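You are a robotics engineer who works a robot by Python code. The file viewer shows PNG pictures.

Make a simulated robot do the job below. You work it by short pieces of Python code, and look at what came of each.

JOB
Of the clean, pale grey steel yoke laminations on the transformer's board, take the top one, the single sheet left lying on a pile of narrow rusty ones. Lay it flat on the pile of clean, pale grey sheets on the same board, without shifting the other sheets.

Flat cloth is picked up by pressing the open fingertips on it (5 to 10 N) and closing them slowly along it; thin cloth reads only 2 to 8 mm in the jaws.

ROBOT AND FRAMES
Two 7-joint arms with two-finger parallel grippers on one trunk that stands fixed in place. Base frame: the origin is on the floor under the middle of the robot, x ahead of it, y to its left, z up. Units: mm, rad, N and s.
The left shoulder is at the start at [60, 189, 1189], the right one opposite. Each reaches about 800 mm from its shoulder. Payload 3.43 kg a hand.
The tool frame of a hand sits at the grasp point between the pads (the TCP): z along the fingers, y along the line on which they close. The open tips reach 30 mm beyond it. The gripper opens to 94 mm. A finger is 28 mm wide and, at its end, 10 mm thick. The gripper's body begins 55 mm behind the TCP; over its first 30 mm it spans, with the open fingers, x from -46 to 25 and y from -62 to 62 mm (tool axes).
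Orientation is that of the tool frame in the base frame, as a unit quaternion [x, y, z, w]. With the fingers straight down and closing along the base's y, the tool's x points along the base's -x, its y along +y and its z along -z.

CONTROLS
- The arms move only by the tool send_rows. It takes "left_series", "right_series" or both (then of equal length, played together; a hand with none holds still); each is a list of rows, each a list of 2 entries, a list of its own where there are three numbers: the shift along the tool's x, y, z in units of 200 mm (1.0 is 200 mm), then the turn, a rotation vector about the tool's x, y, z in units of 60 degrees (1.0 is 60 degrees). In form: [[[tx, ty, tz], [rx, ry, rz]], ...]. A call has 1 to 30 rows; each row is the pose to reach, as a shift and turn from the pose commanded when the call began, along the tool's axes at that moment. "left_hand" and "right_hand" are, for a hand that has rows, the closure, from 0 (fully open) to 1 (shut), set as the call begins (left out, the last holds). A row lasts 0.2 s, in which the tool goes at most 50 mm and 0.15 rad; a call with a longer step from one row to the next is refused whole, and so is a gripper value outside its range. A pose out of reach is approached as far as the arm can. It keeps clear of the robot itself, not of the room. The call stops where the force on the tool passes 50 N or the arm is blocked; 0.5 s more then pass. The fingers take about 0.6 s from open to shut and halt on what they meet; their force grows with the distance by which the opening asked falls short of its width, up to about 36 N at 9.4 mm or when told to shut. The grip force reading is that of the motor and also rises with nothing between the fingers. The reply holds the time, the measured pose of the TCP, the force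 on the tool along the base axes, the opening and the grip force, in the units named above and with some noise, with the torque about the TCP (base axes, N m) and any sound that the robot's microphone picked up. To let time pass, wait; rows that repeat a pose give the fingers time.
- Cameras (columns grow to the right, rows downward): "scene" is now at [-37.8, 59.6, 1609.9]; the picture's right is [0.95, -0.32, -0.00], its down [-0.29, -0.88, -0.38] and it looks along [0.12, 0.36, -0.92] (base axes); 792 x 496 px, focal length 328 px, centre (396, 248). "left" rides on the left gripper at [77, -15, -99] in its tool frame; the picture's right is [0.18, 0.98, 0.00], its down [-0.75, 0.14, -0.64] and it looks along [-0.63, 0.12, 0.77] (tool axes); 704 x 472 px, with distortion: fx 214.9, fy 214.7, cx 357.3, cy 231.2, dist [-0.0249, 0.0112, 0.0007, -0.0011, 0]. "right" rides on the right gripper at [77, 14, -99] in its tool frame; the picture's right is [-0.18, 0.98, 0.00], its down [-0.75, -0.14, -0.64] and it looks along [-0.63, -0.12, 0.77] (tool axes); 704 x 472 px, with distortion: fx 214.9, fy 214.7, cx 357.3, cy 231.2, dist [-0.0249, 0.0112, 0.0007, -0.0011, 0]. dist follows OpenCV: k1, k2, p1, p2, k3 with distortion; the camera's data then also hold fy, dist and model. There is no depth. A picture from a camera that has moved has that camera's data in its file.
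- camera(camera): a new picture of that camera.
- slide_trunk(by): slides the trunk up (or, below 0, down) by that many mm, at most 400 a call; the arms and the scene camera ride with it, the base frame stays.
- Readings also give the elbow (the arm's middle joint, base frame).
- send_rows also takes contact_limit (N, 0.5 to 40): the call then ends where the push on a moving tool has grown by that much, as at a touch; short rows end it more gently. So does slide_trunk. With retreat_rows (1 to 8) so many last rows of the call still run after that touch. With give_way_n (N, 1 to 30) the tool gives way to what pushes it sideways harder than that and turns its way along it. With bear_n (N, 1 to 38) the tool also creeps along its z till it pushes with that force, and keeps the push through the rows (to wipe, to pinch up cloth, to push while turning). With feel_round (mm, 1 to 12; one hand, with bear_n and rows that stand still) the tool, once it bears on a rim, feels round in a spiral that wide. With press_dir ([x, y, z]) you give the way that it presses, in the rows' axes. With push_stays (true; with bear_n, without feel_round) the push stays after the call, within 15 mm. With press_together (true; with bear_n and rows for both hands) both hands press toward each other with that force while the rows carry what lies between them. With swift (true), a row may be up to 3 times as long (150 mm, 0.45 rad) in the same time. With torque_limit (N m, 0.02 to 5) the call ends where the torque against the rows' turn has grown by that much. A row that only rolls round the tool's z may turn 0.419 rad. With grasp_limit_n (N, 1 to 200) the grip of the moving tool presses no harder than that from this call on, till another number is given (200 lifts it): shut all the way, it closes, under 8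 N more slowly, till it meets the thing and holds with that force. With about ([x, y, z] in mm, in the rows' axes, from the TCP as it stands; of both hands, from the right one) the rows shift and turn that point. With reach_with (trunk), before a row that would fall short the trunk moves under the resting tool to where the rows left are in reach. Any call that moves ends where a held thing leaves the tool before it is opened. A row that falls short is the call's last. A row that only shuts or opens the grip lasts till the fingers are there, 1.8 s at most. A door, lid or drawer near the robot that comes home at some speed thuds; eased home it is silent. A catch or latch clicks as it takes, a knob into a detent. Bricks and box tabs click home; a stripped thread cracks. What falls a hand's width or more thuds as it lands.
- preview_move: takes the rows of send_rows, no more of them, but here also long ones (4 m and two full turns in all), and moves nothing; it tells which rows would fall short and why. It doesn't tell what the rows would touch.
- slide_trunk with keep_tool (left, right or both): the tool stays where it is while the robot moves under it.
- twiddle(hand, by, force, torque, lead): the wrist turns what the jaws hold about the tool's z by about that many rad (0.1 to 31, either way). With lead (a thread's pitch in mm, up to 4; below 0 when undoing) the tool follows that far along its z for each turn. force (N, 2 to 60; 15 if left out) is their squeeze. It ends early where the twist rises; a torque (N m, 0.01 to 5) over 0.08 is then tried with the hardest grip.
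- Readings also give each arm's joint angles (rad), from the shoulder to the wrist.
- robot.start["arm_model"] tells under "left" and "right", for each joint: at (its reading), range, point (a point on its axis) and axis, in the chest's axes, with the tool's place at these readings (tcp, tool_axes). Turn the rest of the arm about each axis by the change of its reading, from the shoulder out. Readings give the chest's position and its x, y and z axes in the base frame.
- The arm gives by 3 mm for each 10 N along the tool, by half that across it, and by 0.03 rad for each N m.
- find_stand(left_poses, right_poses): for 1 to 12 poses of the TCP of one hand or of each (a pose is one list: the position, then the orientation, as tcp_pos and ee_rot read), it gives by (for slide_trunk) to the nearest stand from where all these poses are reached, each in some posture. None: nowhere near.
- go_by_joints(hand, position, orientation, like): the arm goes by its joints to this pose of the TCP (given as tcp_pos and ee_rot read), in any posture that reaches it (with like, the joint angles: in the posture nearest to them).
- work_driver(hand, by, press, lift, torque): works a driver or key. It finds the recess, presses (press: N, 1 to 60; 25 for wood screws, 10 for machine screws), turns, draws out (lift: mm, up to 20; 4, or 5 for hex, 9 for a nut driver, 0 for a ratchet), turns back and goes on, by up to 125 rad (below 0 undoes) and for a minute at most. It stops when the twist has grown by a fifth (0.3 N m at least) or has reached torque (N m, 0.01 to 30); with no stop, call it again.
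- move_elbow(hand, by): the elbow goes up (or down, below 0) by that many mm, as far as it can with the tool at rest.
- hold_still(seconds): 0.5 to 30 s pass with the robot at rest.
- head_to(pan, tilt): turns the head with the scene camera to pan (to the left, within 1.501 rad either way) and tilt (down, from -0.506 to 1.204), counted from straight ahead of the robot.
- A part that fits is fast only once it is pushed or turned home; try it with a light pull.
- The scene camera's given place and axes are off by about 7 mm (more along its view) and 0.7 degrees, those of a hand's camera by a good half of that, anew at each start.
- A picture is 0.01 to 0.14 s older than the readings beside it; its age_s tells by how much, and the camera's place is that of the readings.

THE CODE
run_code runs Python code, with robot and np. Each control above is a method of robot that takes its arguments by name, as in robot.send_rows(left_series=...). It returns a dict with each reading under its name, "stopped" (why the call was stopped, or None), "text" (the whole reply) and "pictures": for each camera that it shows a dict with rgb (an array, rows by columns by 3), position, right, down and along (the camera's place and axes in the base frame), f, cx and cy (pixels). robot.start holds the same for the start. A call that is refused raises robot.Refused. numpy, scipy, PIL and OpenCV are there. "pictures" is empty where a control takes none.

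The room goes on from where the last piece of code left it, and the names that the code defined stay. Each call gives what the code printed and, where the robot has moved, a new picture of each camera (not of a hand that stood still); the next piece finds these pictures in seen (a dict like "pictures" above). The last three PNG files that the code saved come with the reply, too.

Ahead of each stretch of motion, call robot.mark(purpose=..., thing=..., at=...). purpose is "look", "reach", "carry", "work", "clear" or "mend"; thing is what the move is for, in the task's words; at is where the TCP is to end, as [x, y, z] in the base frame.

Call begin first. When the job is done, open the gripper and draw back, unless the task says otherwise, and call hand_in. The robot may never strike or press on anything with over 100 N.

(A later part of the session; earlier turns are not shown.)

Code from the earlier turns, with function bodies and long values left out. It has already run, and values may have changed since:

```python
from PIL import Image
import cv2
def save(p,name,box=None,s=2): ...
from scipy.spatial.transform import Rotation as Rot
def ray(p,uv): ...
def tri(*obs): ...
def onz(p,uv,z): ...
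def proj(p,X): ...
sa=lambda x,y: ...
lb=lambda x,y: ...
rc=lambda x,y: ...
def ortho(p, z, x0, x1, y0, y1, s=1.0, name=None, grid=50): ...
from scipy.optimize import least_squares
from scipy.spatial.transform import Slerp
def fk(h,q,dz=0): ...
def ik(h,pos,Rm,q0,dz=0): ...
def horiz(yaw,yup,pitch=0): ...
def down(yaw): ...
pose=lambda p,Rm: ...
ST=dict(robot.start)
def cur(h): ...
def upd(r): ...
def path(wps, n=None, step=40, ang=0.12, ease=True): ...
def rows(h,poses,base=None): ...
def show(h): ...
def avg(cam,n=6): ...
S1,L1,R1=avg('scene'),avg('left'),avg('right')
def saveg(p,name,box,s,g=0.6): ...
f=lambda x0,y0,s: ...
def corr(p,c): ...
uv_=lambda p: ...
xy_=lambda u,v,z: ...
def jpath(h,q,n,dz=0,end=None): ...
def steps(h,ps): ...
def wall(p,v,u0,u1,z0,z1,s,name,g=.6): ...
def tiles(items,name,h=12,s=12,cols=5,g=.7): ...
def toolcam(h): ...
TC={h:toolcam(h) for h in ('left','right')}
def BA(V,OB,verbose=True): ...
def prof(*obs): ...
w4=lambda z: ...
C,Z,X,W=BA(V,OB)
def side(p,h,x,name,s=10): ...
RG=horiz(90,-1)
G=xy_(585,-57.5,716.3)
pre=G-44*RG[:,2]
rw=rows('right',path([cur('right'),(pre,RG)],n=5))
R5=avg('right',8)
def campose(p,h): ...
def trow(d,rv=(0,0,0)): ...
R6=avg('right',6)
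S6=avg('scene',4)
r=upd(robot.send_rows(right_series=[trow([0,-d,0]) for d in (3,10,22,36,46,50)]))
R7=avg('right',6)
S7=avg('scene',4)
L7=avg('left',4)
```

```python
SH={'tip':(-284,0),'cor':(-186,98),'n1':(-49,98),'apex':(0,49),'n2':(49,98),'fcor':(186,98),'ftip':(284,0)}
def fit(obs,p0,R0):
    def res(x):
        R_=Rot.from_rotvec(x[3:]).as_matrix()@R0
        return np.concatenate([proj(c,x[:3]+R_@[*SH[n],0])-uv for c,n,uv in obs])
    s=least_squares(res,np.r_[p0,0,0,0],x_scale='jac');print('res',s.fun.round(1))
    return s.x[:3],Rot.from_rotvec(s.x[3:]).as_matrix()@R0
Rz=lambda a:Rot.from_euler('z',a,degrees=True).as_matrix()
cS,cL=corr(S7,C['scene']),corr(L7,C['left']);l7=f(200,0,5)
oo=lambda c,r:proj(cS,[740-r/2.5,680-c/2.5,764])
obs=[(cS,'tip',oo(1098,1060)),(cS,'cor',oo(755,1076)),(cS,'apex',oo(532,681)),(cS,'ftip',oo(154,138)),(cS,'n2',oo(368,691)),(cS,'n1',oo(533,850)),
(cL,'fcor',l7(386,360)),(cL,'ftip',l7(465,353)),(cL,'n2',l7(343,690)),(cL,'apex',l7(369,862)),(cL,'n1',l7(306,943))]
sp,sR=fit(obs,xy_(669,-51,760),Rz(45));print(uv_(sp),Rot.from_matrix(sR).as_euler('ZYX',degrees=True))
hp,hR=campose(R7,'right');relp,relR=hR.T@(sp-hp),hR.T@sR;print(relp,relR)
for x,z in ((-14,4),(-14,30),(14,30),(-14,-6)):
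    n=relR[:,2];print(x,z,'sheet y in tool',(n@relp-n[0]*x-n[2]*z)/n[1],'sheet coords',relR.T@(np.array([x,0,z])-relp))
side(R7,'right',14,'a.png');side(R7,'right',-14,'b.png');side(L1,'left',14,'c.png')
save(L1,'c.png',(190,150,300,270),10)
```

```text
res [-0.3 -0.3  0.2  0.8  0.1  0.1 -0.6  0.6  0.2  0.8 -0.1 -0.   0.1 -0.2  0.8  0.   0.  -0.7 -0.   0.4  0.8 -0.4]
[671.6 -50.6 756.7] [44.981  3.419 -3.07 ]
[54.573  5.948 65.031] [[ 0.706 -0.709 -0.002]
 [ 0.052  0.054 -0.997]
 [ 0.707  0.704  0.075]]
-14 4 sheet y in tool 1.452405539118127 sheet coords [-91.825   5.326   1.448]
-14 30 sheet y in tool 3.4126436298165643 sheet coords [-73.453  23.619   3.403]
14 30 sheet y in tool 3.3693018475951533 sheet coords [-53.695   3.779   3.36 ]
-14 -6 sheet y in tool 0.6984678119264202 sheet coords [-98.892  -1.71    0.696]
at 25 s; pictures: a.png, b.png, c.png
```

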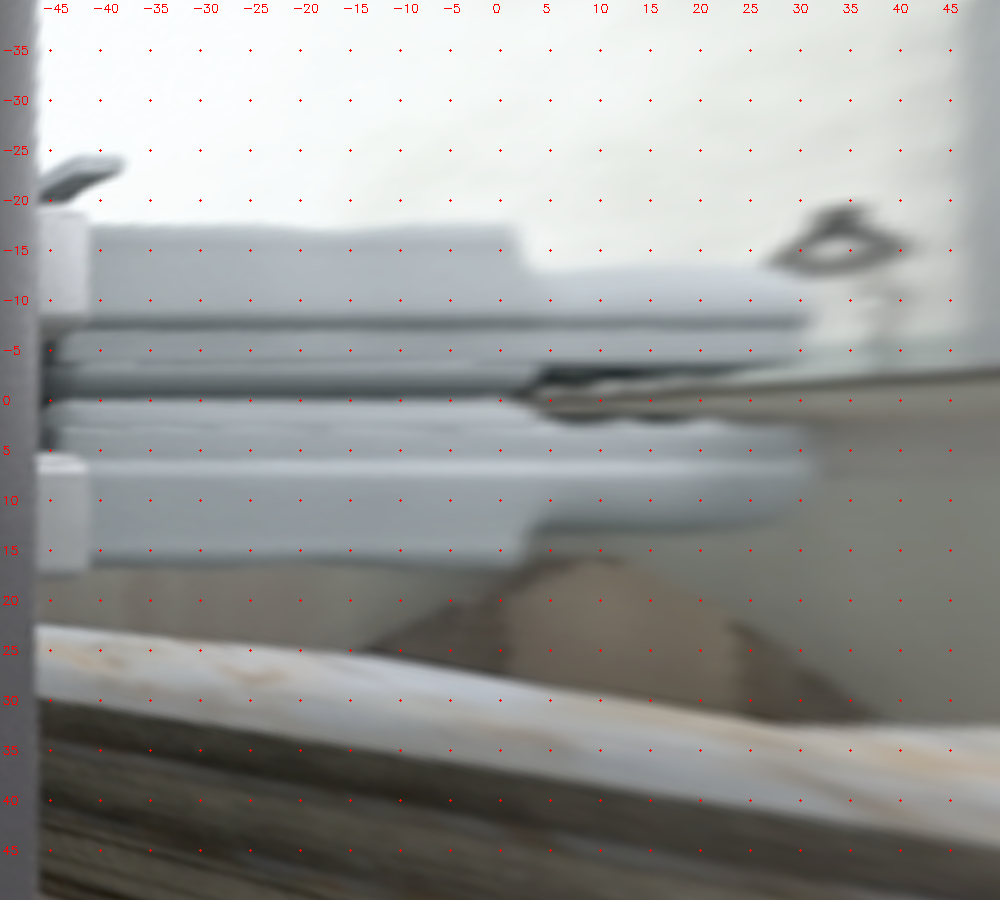

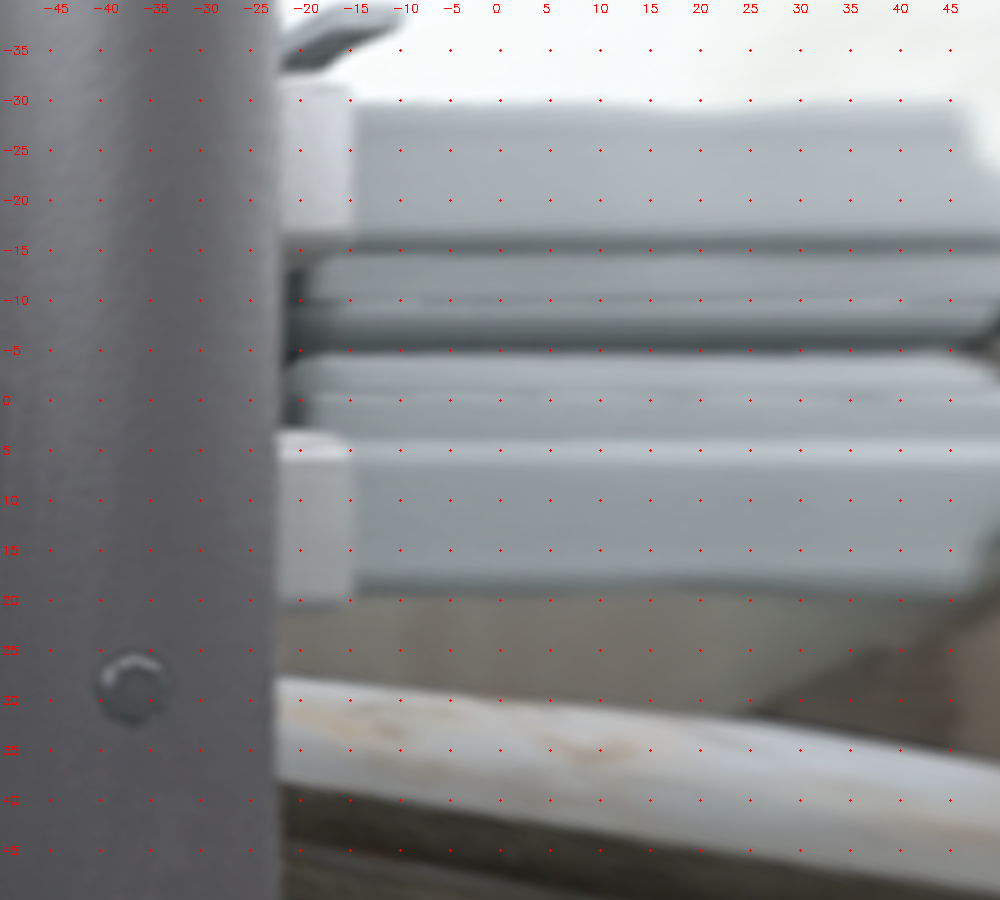

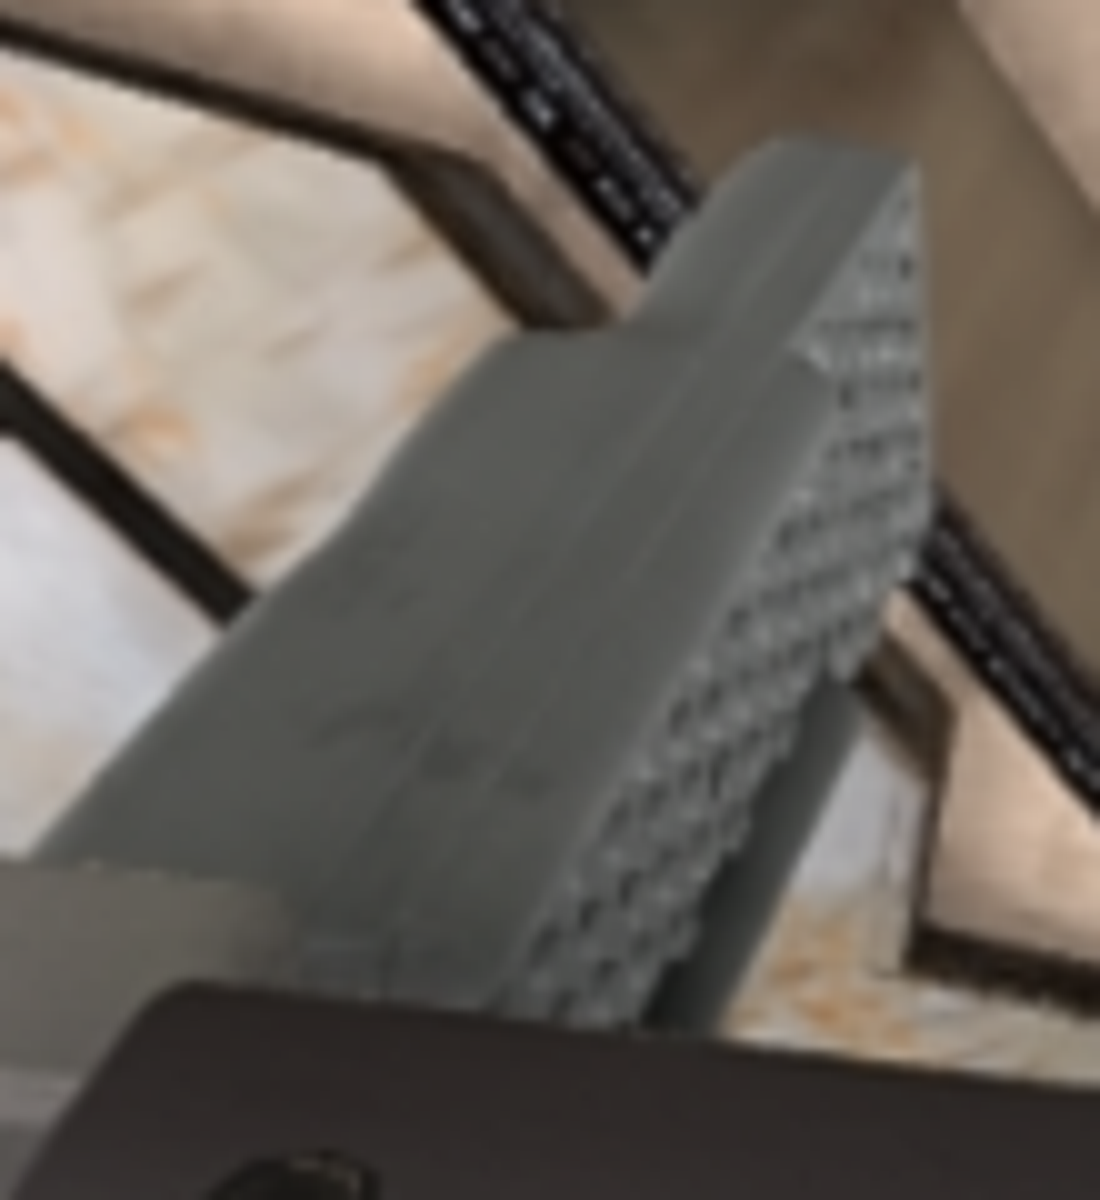

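```python
Hp,HR=np.array([450,520,900.]),Rz(38)
rR=HR@relR.T;rp=Hp-rR@relp
def leftgrasp(sp,sR,out=0,a=-108,D=25,al=38):
    Rl=sR@horiz(-al,1);c=sp+sR@[a,98-D+out,0];return c+14*Rl[:,0]-30*Rl[:,2],Rl
lp,lR=leftgrasp(Hp,HR,out=45)
p0,R0=cur('right');mid=(p0+(rp-p0)*[.25,.25,.55],Slerp([0,1],Rot.from_matrix([R0,rR]))(.5).as_matrix())
rr=rows('right',path([(p0,R0),mid,(rp,rR)],n=13));rl=rows('left',path([cur('left'),(lp,lR)],n=13))
pv=robot.preview_move(left_series=rl,right_series=rr)['text'];print(pv,rp,lp)
if pv.strip()=='every row is in reach':
    robot.mark(purpose='carry',thing='single pale grey lamination',at=rp.round().tolist())
    r=upd(robot.send_rows(left_series=rl,right_series=rr,left_hand=0.72));show('left');show('right')
    R8=avg('right',4);S8=avg('scene',4);L8=avg('left',6)
    hp,hR=campose(R8,'right');sp,sR=hp+hR@relp,hR@relR
    def overlay(p,cam,polys,name,box,s,g=.8):
        c=corr(p,C[cam]);im=Image.fromarray((255*(p['rgb']/255.)**g).astype(np.uint8)).crop(box);im=np.array(im.resize((im.width*s,im.height*s),Image.BICUBIC))
        for pts,col in polys:
            for q in proj(c,np.array(pts)):
                q=(q+.5-box[:2])*s
                if abs(q).max()<5000: cv2.circle(im,(int(round(q[0])),int(round(q[1]))),3,col,1)
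        Image.fromarray(im).save(name)
    outl=lambda sp,sR:[sp+sR@[*v,0] for v in SH.values()]
    overlay(S8,'scene',[(outl(sp,sR),(255,0,0))],'a.png',(400,0,700,220),4);overlay(L8,'left',[(outl(sp,sR),(255,0,0))],'b.png',(280,0,440,280),5)
```

```text
every row is in reach [387.759 461.971 901.126] [262.247 560.494 900.   ]
left pos [262.  559.4 899.1] z [ 1.    -0.006  0.002] y [-0.002 -0.004  1.   ] F [-0.2, 0.5, -0.6] T [-0.05, 0.02, 0.02] w 26.2 ff 0.1 q [1.583, 0.527, 0.466, 1.749, -1.587, -1.58, -1.182] stopped None chest [0.3, 2.8, 941.8]
right pos [387.2 462.9 899.6] z [0.113 0.99  0.084] y [ 0.01   0.083 -0.997] F [-0.2, 0.6, -3.8] T [-0.25, 0.12, 0.0] w 4.9 ff 36.1 q [-0.976, 0.991, 0.538, 0.613, -0.698, -0.799, -1.0] stopped None chest [0.3, 2.8, 941.8]
at 28 s; pictures: scene, right, left, a.png, b.png
```

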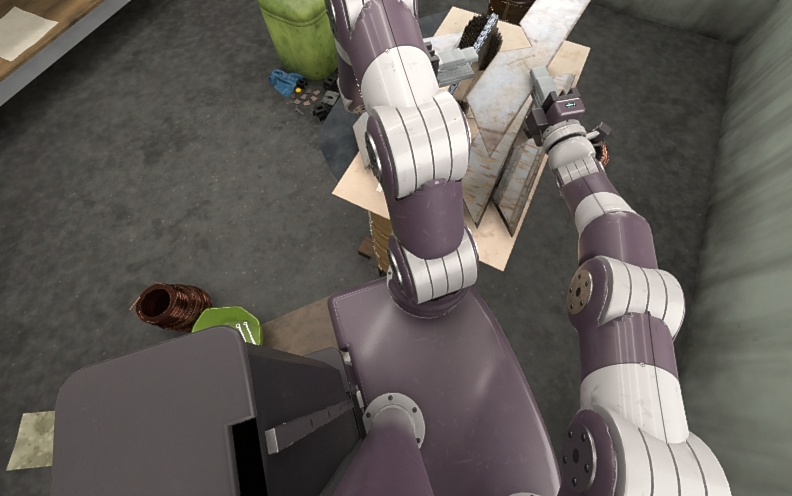

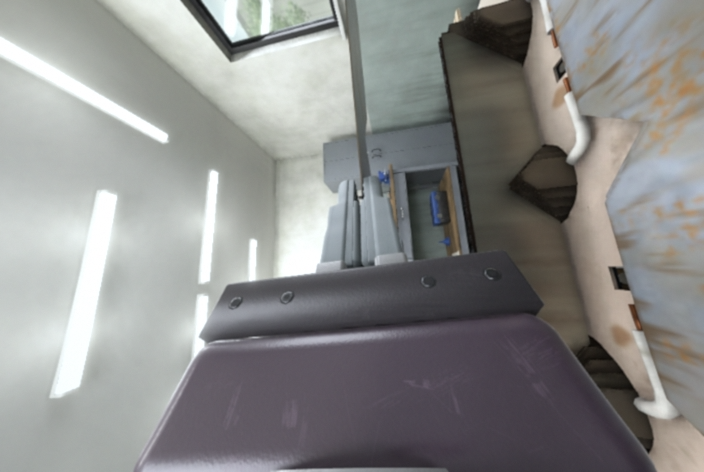

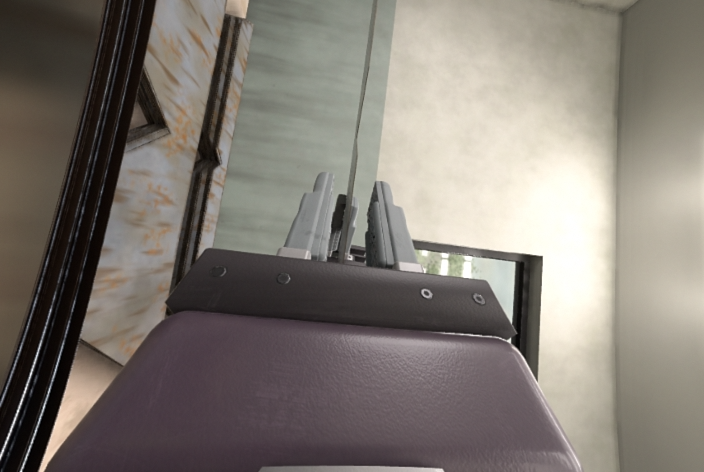

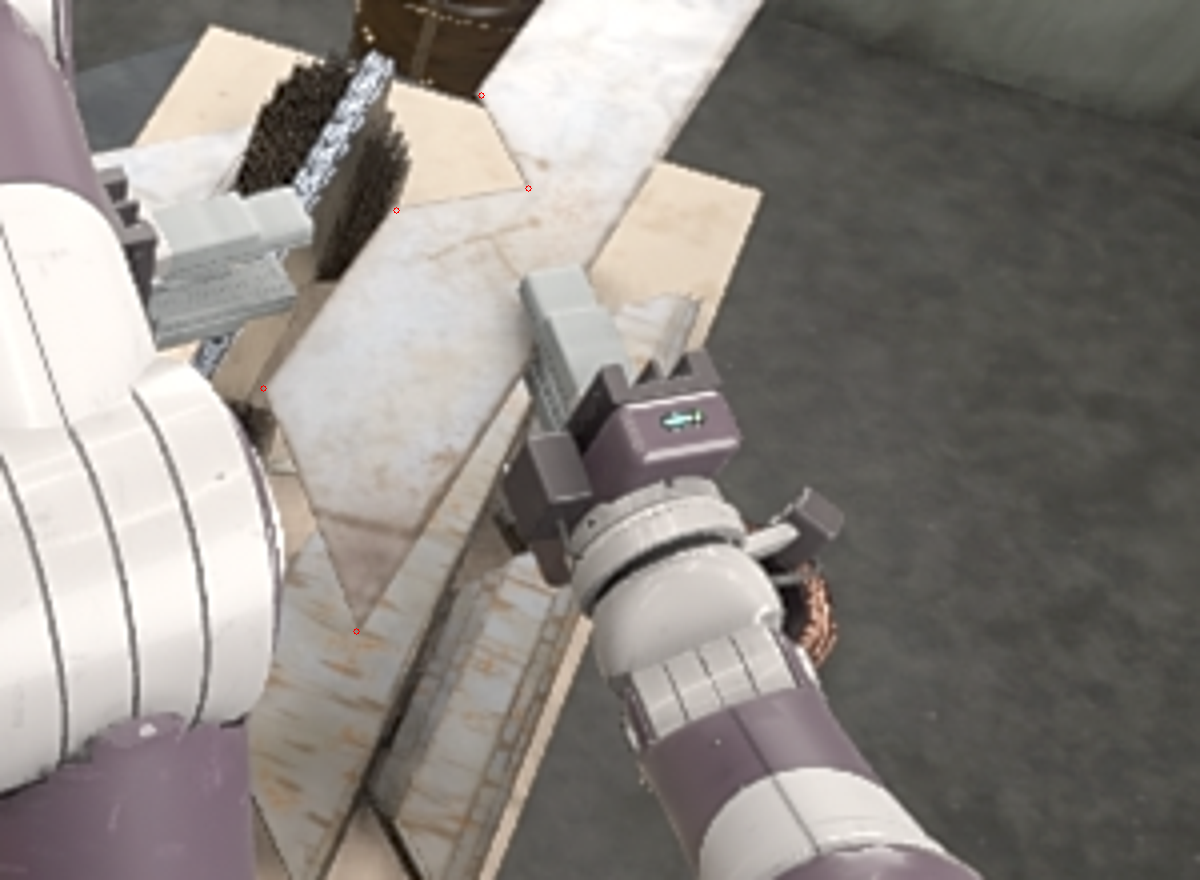

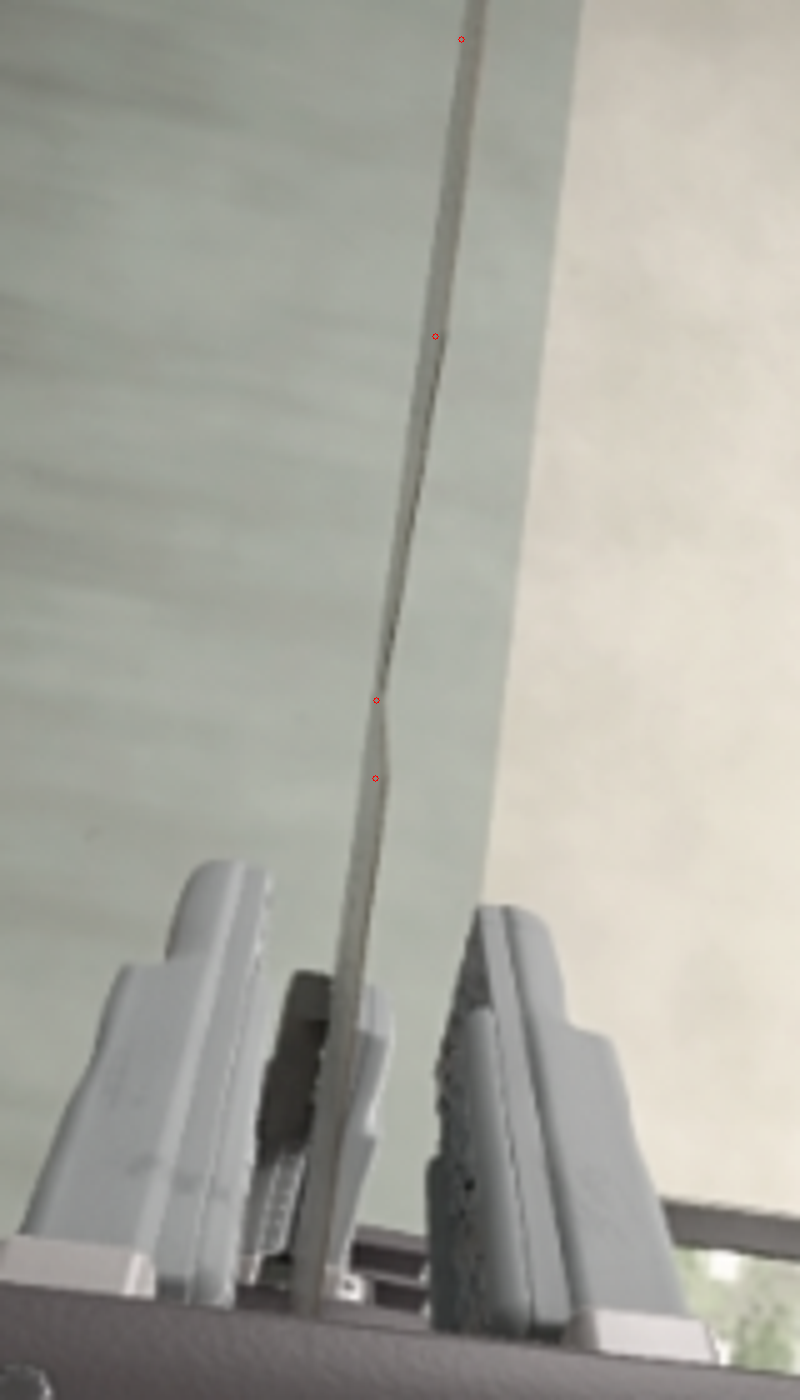

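```python
cS,cL=corr(S8,C['scene']),corr(L8,C['left']);s8=f(400,0,4);l8=f(280,0,5)
obs=[(cS,'tip',s8(356,633)),(cS,'cor',s8(264,388)),(cS,'apex',s8(530,188)),(cS,'n2',s8(479,96)),(cS,'n1',s8(396,210)),
(cL,'n2',l8(447,338)),(cL,'apex',l8(384,700)),(cL,'n1',l8(389,779))]
print(sp);sp,sR=fit(obs,sp,sR);print(sp,Rot.from_matrix(sR).as_euler('ZYX',degrees=True))
yaw=Rot.from_matrix(sR).as_euler('ZYX',degrees=True)[0]
lp,lR=leftgrasp(sp,Rz(yaw),D=26);lp[2]=(sp+sR@[-127,92,0])[2];b=campose(L8,'left');print(lp,b[0])
robot.mark(purpose='reach',thing='single pale grey lamination',at=lp.round().tolist())
r=upd(robot.send_rows(left_series=rows('left',path([b,(lp,lR)],n=5),base=b)));show('left');show('right')
L9=avg('left',4);S9=avg('scene',3);side(L9,'left',-11,'a.png');overlay(S9,'scene',[(outl(sp,sR),(255,0,0))],'b.png',(420,0,620,180),6)
```

```text
[449.138 522.224 900.827]
res [ 0.1 -0.2 -0.1 -0.3 -0.4 -0.6  0.4 -1.2 -0.  -0.8 -0.2 -0.1 -0.5  0.3 -0.8  0.6]
[448.749 522.501 901.564] [38.858 -0.744  0.871]
[289.27  524.357 901.313] [262.075 561.167 900.325]
left pos [287.  522.3 901.2] z [ 1.     0.017 -0.005] y [0.005 0.003 1.   ] F [0.1, -1.0, 0.9] T [0.01, -0.01, -0.02] w 26.2 ff 0.0 q [1.503, 0.424, 0.525, 1.888, -1.492, -1.543, -1.267] stopped None chest [0.4, 2.5, 941.8]
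right pos [386.  463.1 899.5] z [0.121 0.989 0.082] y [ 0.013  0.081 -0.997] F [0.1, -0.5, -2.0] T [-0.25, 0.1, -0.02] w 4.9 ff 35.9 q [-0.977, 0.983, 0.546, 0.618, -0.686, -0.796, -1.011] stopped None chest [0.4, 2.5, 941.8]
at 30 s; pictures: scene, left, a.png, b.png
```

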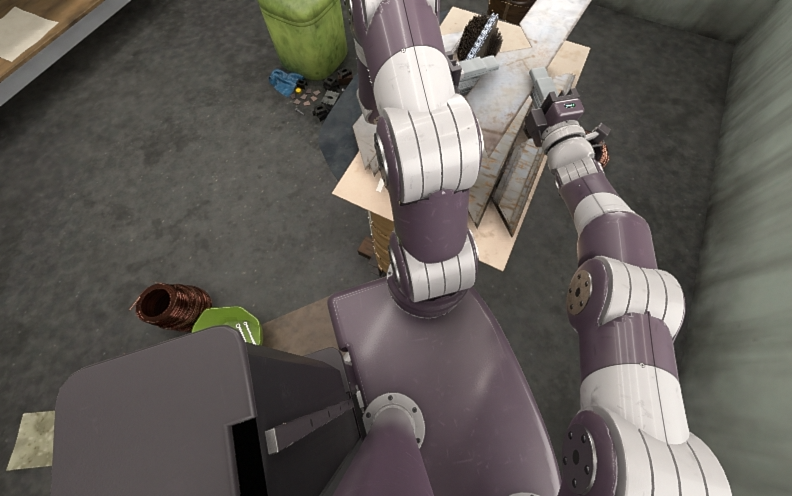

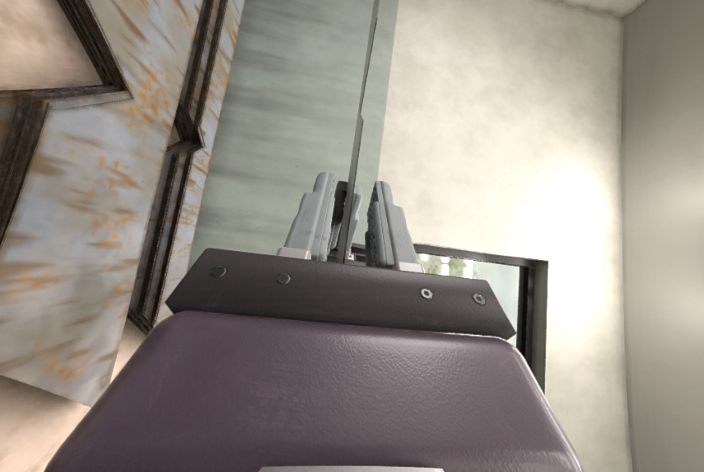

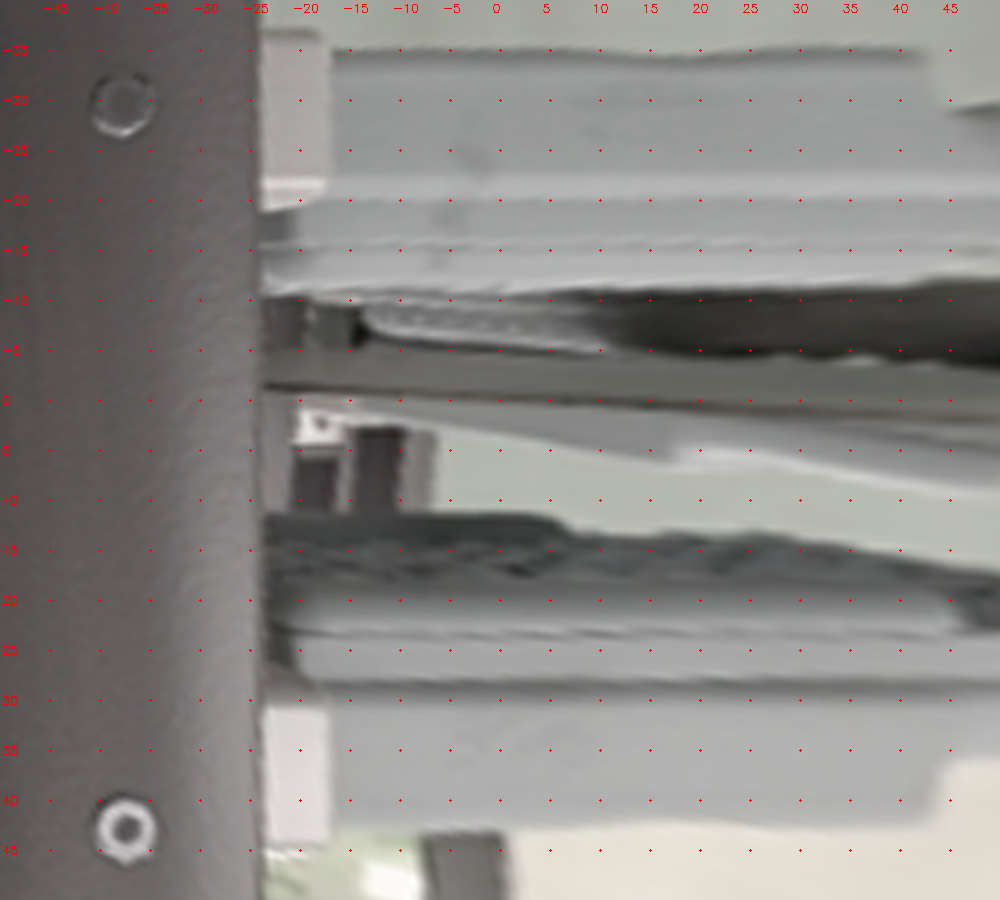

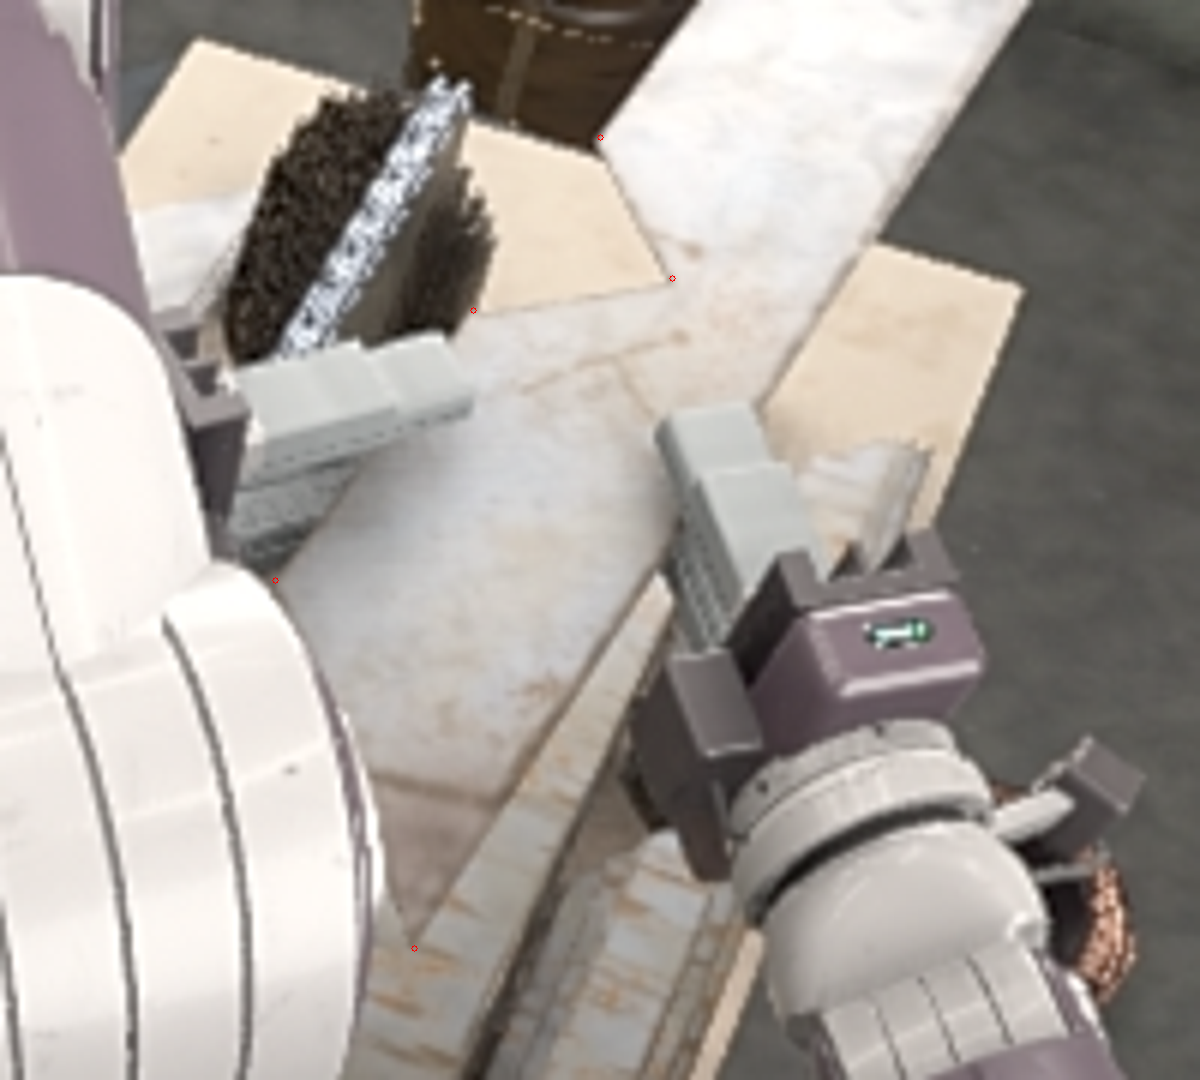

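```python
r=upd(robot.send_rows(left_series=[trow([0,0,0])],left_hand=1));show('left');show('right')
if 3.5<ST['left_width']<6.5 and ST['left_finger_force']>25:
    robot.mark(purpose='clear',thing='single pale grey lamination',at=[float(x) for x in ST['right_tcp_pos']])
    r=upd(robot.send_rows(right_series=[trow([0,0,0])],right_hand=0.6));show('left');show('right')
R10=avg('right',4);S10=avg('scene',4);L10=avg('left',6)
overlay(S10,'scene',[(outl(sp,sR),(255,0,0))],'a.png',(420,0,620,180),6);overlay(L10,'left',[(outl(sp,sR),(255,0,0))],'b.png',(280,0,440,280),5);overlay(R10,'right',[(outl(sp,sR),(255,0,0))],'c.png',(280,0,440,280),5)
```

```text
left pos [289.3 523.5 900.4] z [ 1.     0.014 -0.   ] y [-0.     0.002  1.   ] F [-0.5, 0.0, 0.0] T [0.0, -0.05, 0.0] w 4.7 ff 36.5 q [1.501, 0.428, 0.525, 1.885, -1.491, -1.546, -1.269] stopped None chest [0.4, 2.6, 941.8]
right pos [386.1 463.1 899.6] z [0.121 0.989 0.082] y [ 0.013  0.081 -0.997] F [1.5, -0.1, -2.1] T [-0.27, 0.12, -0.04] w 4.9 ff 36.6 q [-0.977, 0.983, 0.546, 0.618, -0.684, -0.796, -1.011] stopped None chest [0.4, 2.6, 941.8]
left pos [287.7 522.6 899.6] z [ 1.     0.016 -0.012] y [0.012 0.008 1.   ] F [0.3, 0.5, 0.2] T [-0.08, 0.43, -0.02] w 4.9 ff 35.8 q [1.501, 0.422, 0.524, 1.888, -1.492, -1.534, -1.262] stopped None chest [0.4, 2.6, 941.8]
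right pos [386.6 463.6 901.9] z [0.121 0.989 0.081] y [ 0.008  0.08  -0.997] F [0.1, 0.4, 1.0] T [0.02, -0.01, -0.02] w 37.8 ff 0.0 q [-0.979, 0.981, 0.543, 0.618, -0.686, -0.792, -1.007] stopped None chest [0.4, 2.6, 941.8]
at 31 s; pictures: scene, right, left, a.png, b.png, c.png
```

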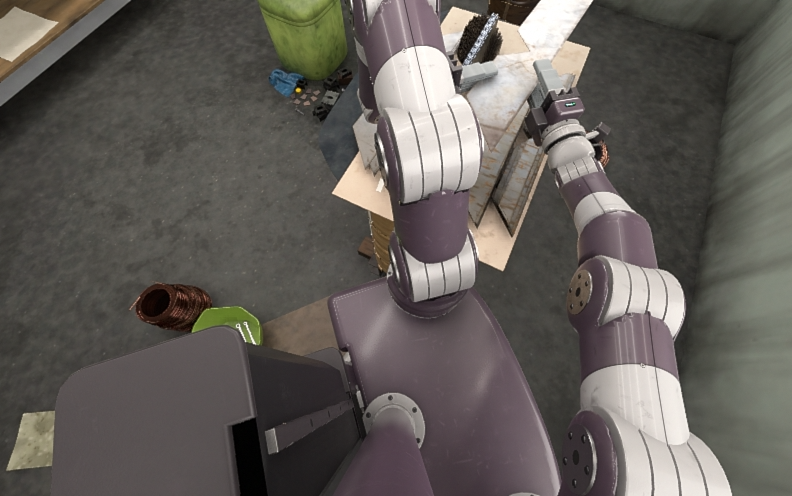

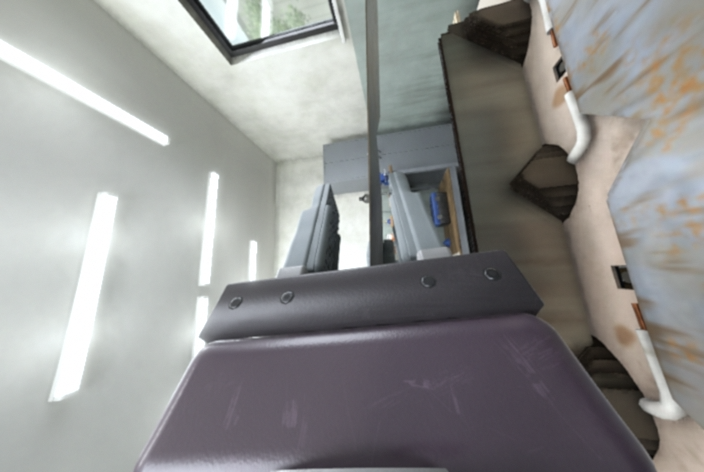

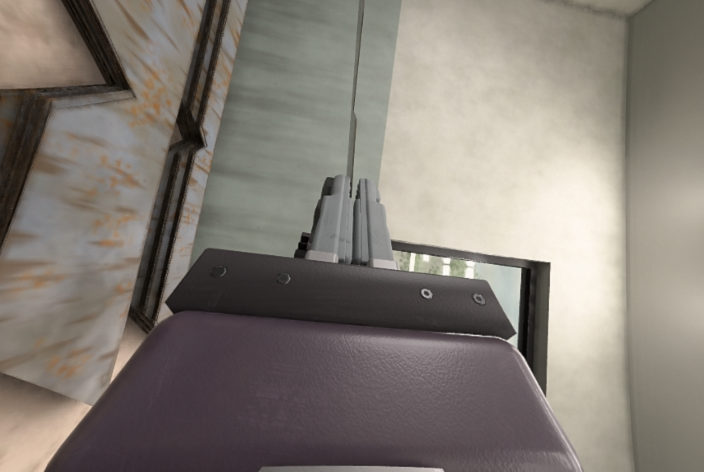

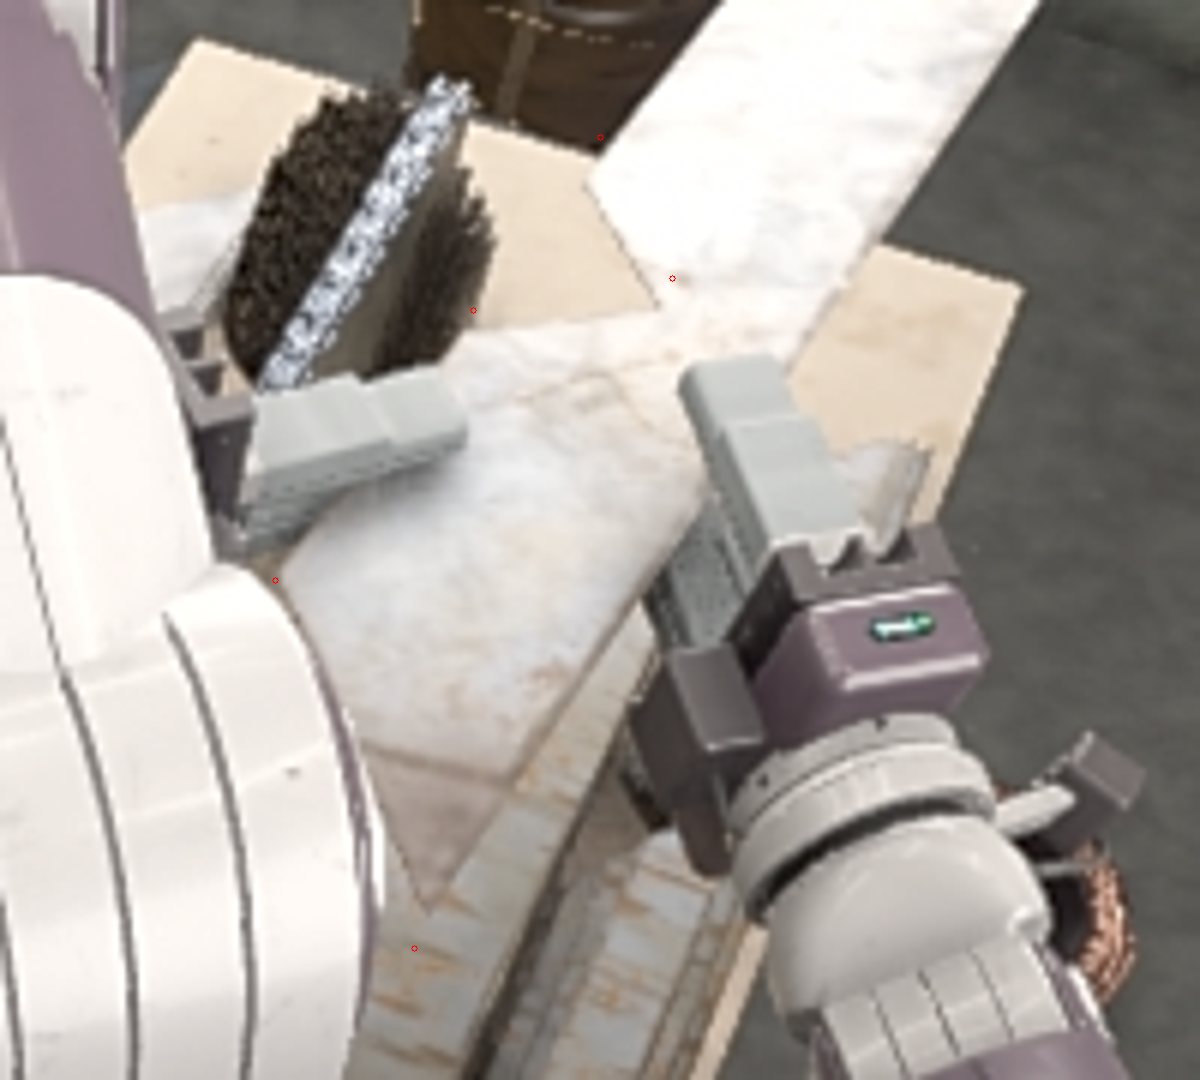

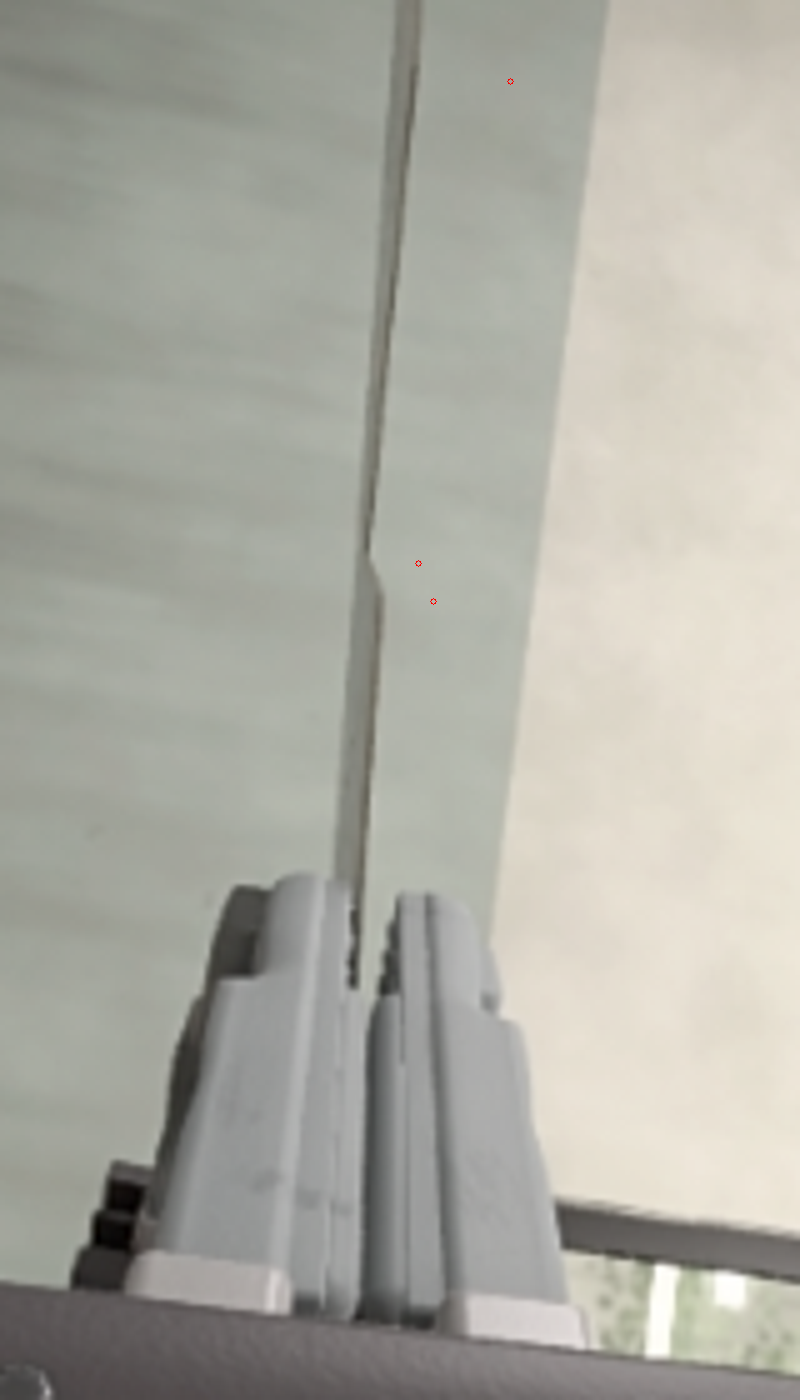

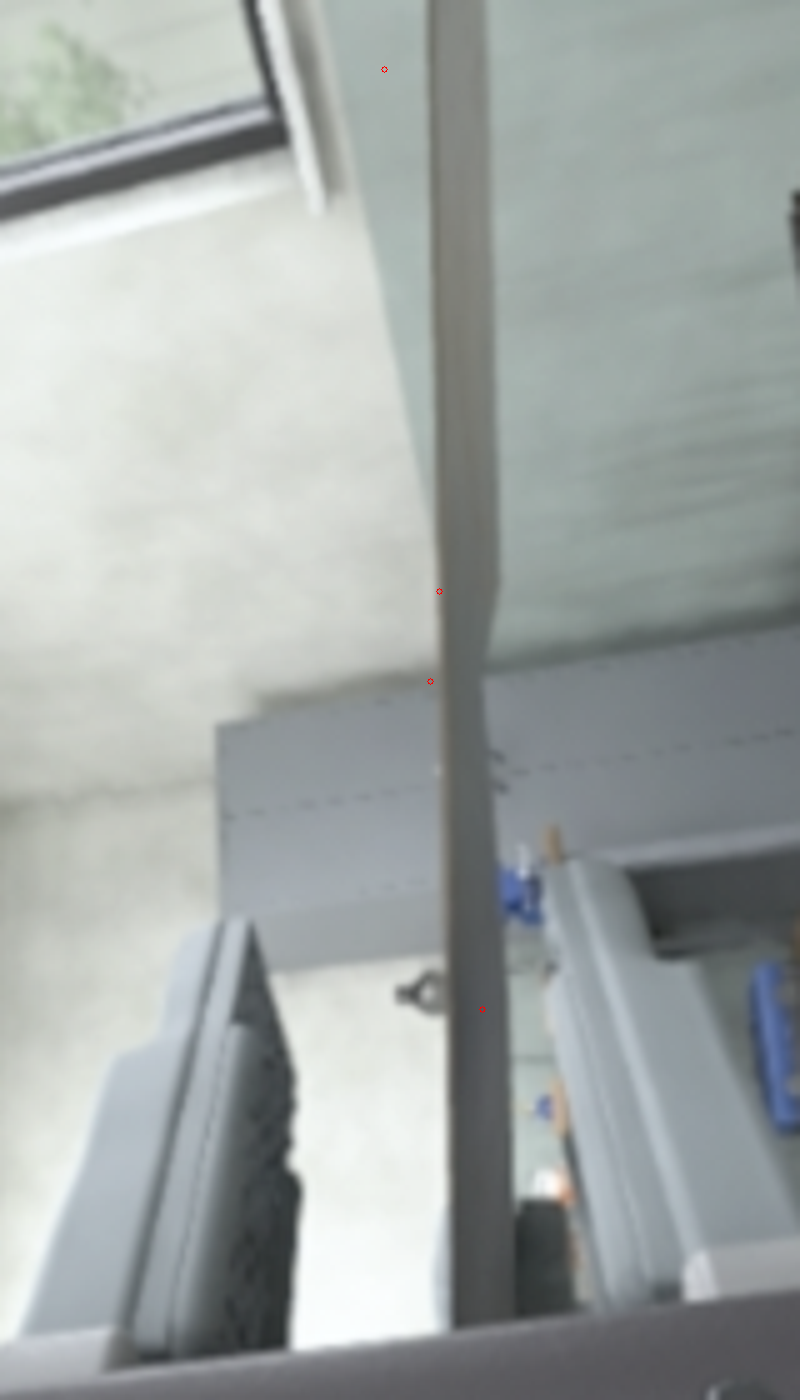

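```python
cS,cL,cR=corr(S10,C['scene']),corr(L10,C['left']),corr(R10,C['right']);s10=f(420,0,6)
obs=[(cS,'tip',s10(427,918)),(cS,'cor',s10(277,577)),(cS,'apex',s10(663,309)),(cS,'n2',s10(585,179)),(cS,'n1',s10(465,331)),
(cL,'n2',l8(417,82)),(cL,'apex',l8(370,552)),(cL,'n1',l8(384,597)),(cR,'n2',l8(501,585)),(cR,'apex',l8(484,675)),(cR,'n1',l8(508,1005))]
sp,sR=fit(obs,sp,sR);print(sp,Rot.from_matrix(sR).as_euler('ZYX',degrees=True))
hp,hR=campose(L10,'left');relp,relR=hR.T@(sp-hp),hR.T@sR
fc=relR.T@(np.array([-14,0,30])-relp);print('finger corner in sheet',fc,'normal in tool',relR[:,2])
ks=['tip','cor','n1','apex','n2','fcor']
s=least_squares(lambda x:np.concatenate([(x[:2]+(Rz(x[2])@[*SH[k],0])[:2])-X['c_'+k][:2] for k in ks]),[255,720,41.]);print(s.x,s.fun.round(1))
Cp,CR=np.r_[s.x[:2],694.],Rz(s.x[2]);Cyaw=s.x[2]
def place(z,delta=2,gap=6,da=-2):
    R_=Rz(Cyaw-delta);c=Cp+CR@[fc[0]+da,98+gap,0];p=c-R_@[fc[0],fc[1],0];p[2]=z
    Rl=R_@relR.T;return p-Rl@relp,Rl
pp,pR=place(695);print(pp,pR)
for dz in (-340,-370,-400,-430):
    q,e=ik('left',pp,pR,[1.88,1.3,.3,.5,-1.7,-1.8,-.6],dz);print(dz,q,round(e,1),[x.round() for x in fk('left',q,dz)[2][2:6]])
print(robot.find_stand(left_poses=[pose(pp,pR)])['text'])
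print(robot.preview_move(left_series=rows('left',path([cur('left'),place(880)])))['text'])
```

```text
res [-0.3  0.2  0.1 -0.9 -0.  -0.2  0.6  0.3  0.6  0.   0.6 -1.9 -0.4  2.  -0.   0.7 -0.  -1.  -0.2 -0.1  1.   0.5]
[448.441 520.877 893.198] [38.628  3.681 -0.392]
finger corner in sheet [-107.273   71.815    0.676] normal in tool [0.039 0.999 0.035]
[255.358 724.239  41.714] [ 0.5  0.8  0.8  1.1 -0.2  0.7  0.6 -2.4 -0.8 -0.5 -0.8  0.1]
[ 74.155 742.188 695.167] [[-0.033 -0.034  0.999]
 [ 0.999 -0.04   0.032]
 [ 0.039  0.999  0.035]]
-340 [ 1.906  1.84  -0.215  0.343 -1.656 -1.852 -0.443] 6.4 [array([  9., 332., 806.]), array([-42., 480., 763.]), array([-73., 568., 761.]), array([-129.,  729.,  690.])]
-370 [ 1.905  1.786 -0.207  0.342 -1.643 -1.866 -0.394] 0.3 [array([  9., 334., 784.]), array([-43., 484., 748.]), array([-74., 572., 751.]), array([-131.,  735.,  688.])]
-400 [ 1.904  1.517  0.068  0.379 -1.656 -1.863 -0.439] 0.0 [array([  7., 338., 797.]), array([-44., 487., 760.]), array([-75., 575., 758.]), array([-131.,  736.,  688.])]
-430 [ 1.904  1.393  0.14   0.423 -1.654 -1.863 -0.431] 0.0 [array([  8., 335., 786.]), array([-44., 487., 758.]), array([-75., 575., 757.]), array([-131.,  736.,  688.])]
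by: None
every row is in reach
at 31 s; pictures: scene
```

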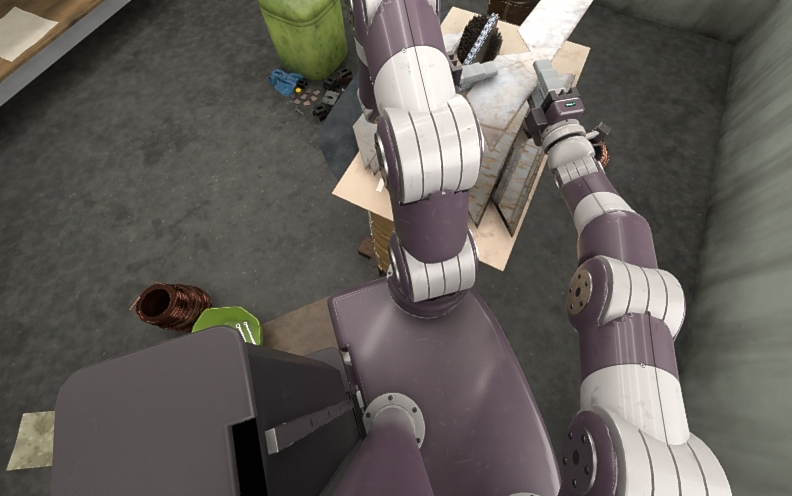

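```python
for de,da in ((1,-6),(0,-3),(0,-9),(-1,-5),(-2,-5)):
    pp,pR=place(695,de,5,da);print(de,da,pp,robot.find_stand(left_poses=[pose(pp,pR)])['text'])
    for dz in (-350,-380,-410):
        q,e=ik('left',pp,pR,[1.88,1.3,.3,.5,-1.7,-1.8,-.6],dz)
        # the same pose relative to the shoulder, at the present trunk height
        pv=robot.preview_move(left_series=rows('left',path([cur('left'),(pp+[0,0,-246-dz],pR)])))['text']
        print('   ',dz,q,round(e,1),fk('left',q,dz)[2][3].round(),pv[:110])
```

```text
1 -6 [ 71.612 738.247 695.167] by: None
    -350 [ 1.913  1.728 -0.078  0.339 -1.659 -1.852 -0.464] 0.0 [-45. 482. 766.] every row is in reach
    -380 [ 1.913  1.508  0.121  0.391 -1.668 -1.849 -0.497] 0.0 [-46. 484. 774.] every row is in reach
    -410 [ 1.913  1.38   0.193  0.443 -1.667 -1.85  -0.492] 0.0 [-46. 484. 773.] every row is in reach
0 -3 [ 73.638 739.706 695.167] by: None
    -350 [ 1.91   1.643  0.03   0.353 -1.661 -1.831 -0.501] 0.0 [-45. 483. 776.] every row is in reach
    -380 [ 1.91   1.467  0.165  0.411 -1.665 -1.829 -0.519] 0.0 [-45. 484. 780.] every row is in reach
    -410 [ 1.91   1.348  0.224  0.463 -1.663 -1.83  -0.511] 0.0 [-45. 483. 778.] every row is in reach
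0 -9 [ 69.159 735.714 695.167] by: None
    -350 [ 1.92   1.596  0.086  0.367 -1.672 -1.837 -0.526] 0.0 [-48. 482. 782.] every row is in reach
    -380 [ 1.92   1.438  0.196  0.427 -1.675 -1.836 -0.537] 0.0 [-48. 482. 785.] every row is in reach
    -410 [ 1.92   1.324  0.247  0.479 -1.672 -1.837 -0.527] 0.0 [-48. 482. 782.] every row is in reach
-1 -5 [ 71.941 737.835 695.167] by: None
    -350 [ 1.916  1.555  0.133  0.383 -1.667 -1.816 -0.547] 0.0 [-46. 482. 788.] every row is in reach
    -380 [ 1.916  1.409  0.225  0.444 -1.668 -1.816 -0.553] 0.0 [-47. 482. 789.] every row is in reach
    -410 [ 1.916  1.3    0.27   0.496 -1.665 -1.817 -0.541] 0.0 [-46. 481. 786.] every row is in reach
-2 -5 [ 71.746 737.291 695.167] by: -200.0
    -350 [ 1.918  1.5    0.193  0.41  -1.667 -1.8   -0.578] 0.0 [-47. 481. 795.] every row is in reach
    -380 [ 1.918  1.368  0.266  0.471 -1.667 -1.8   -0.579] 0.0 [-47. 481. 796.] every row is in reach
    -410 [ 1.918  1.264  0.302  0.523 -1.663 -1.801 -0.564] 0.0 [-46. 480. 792.] every row is in reach
at 31 s; pictures: scene
```

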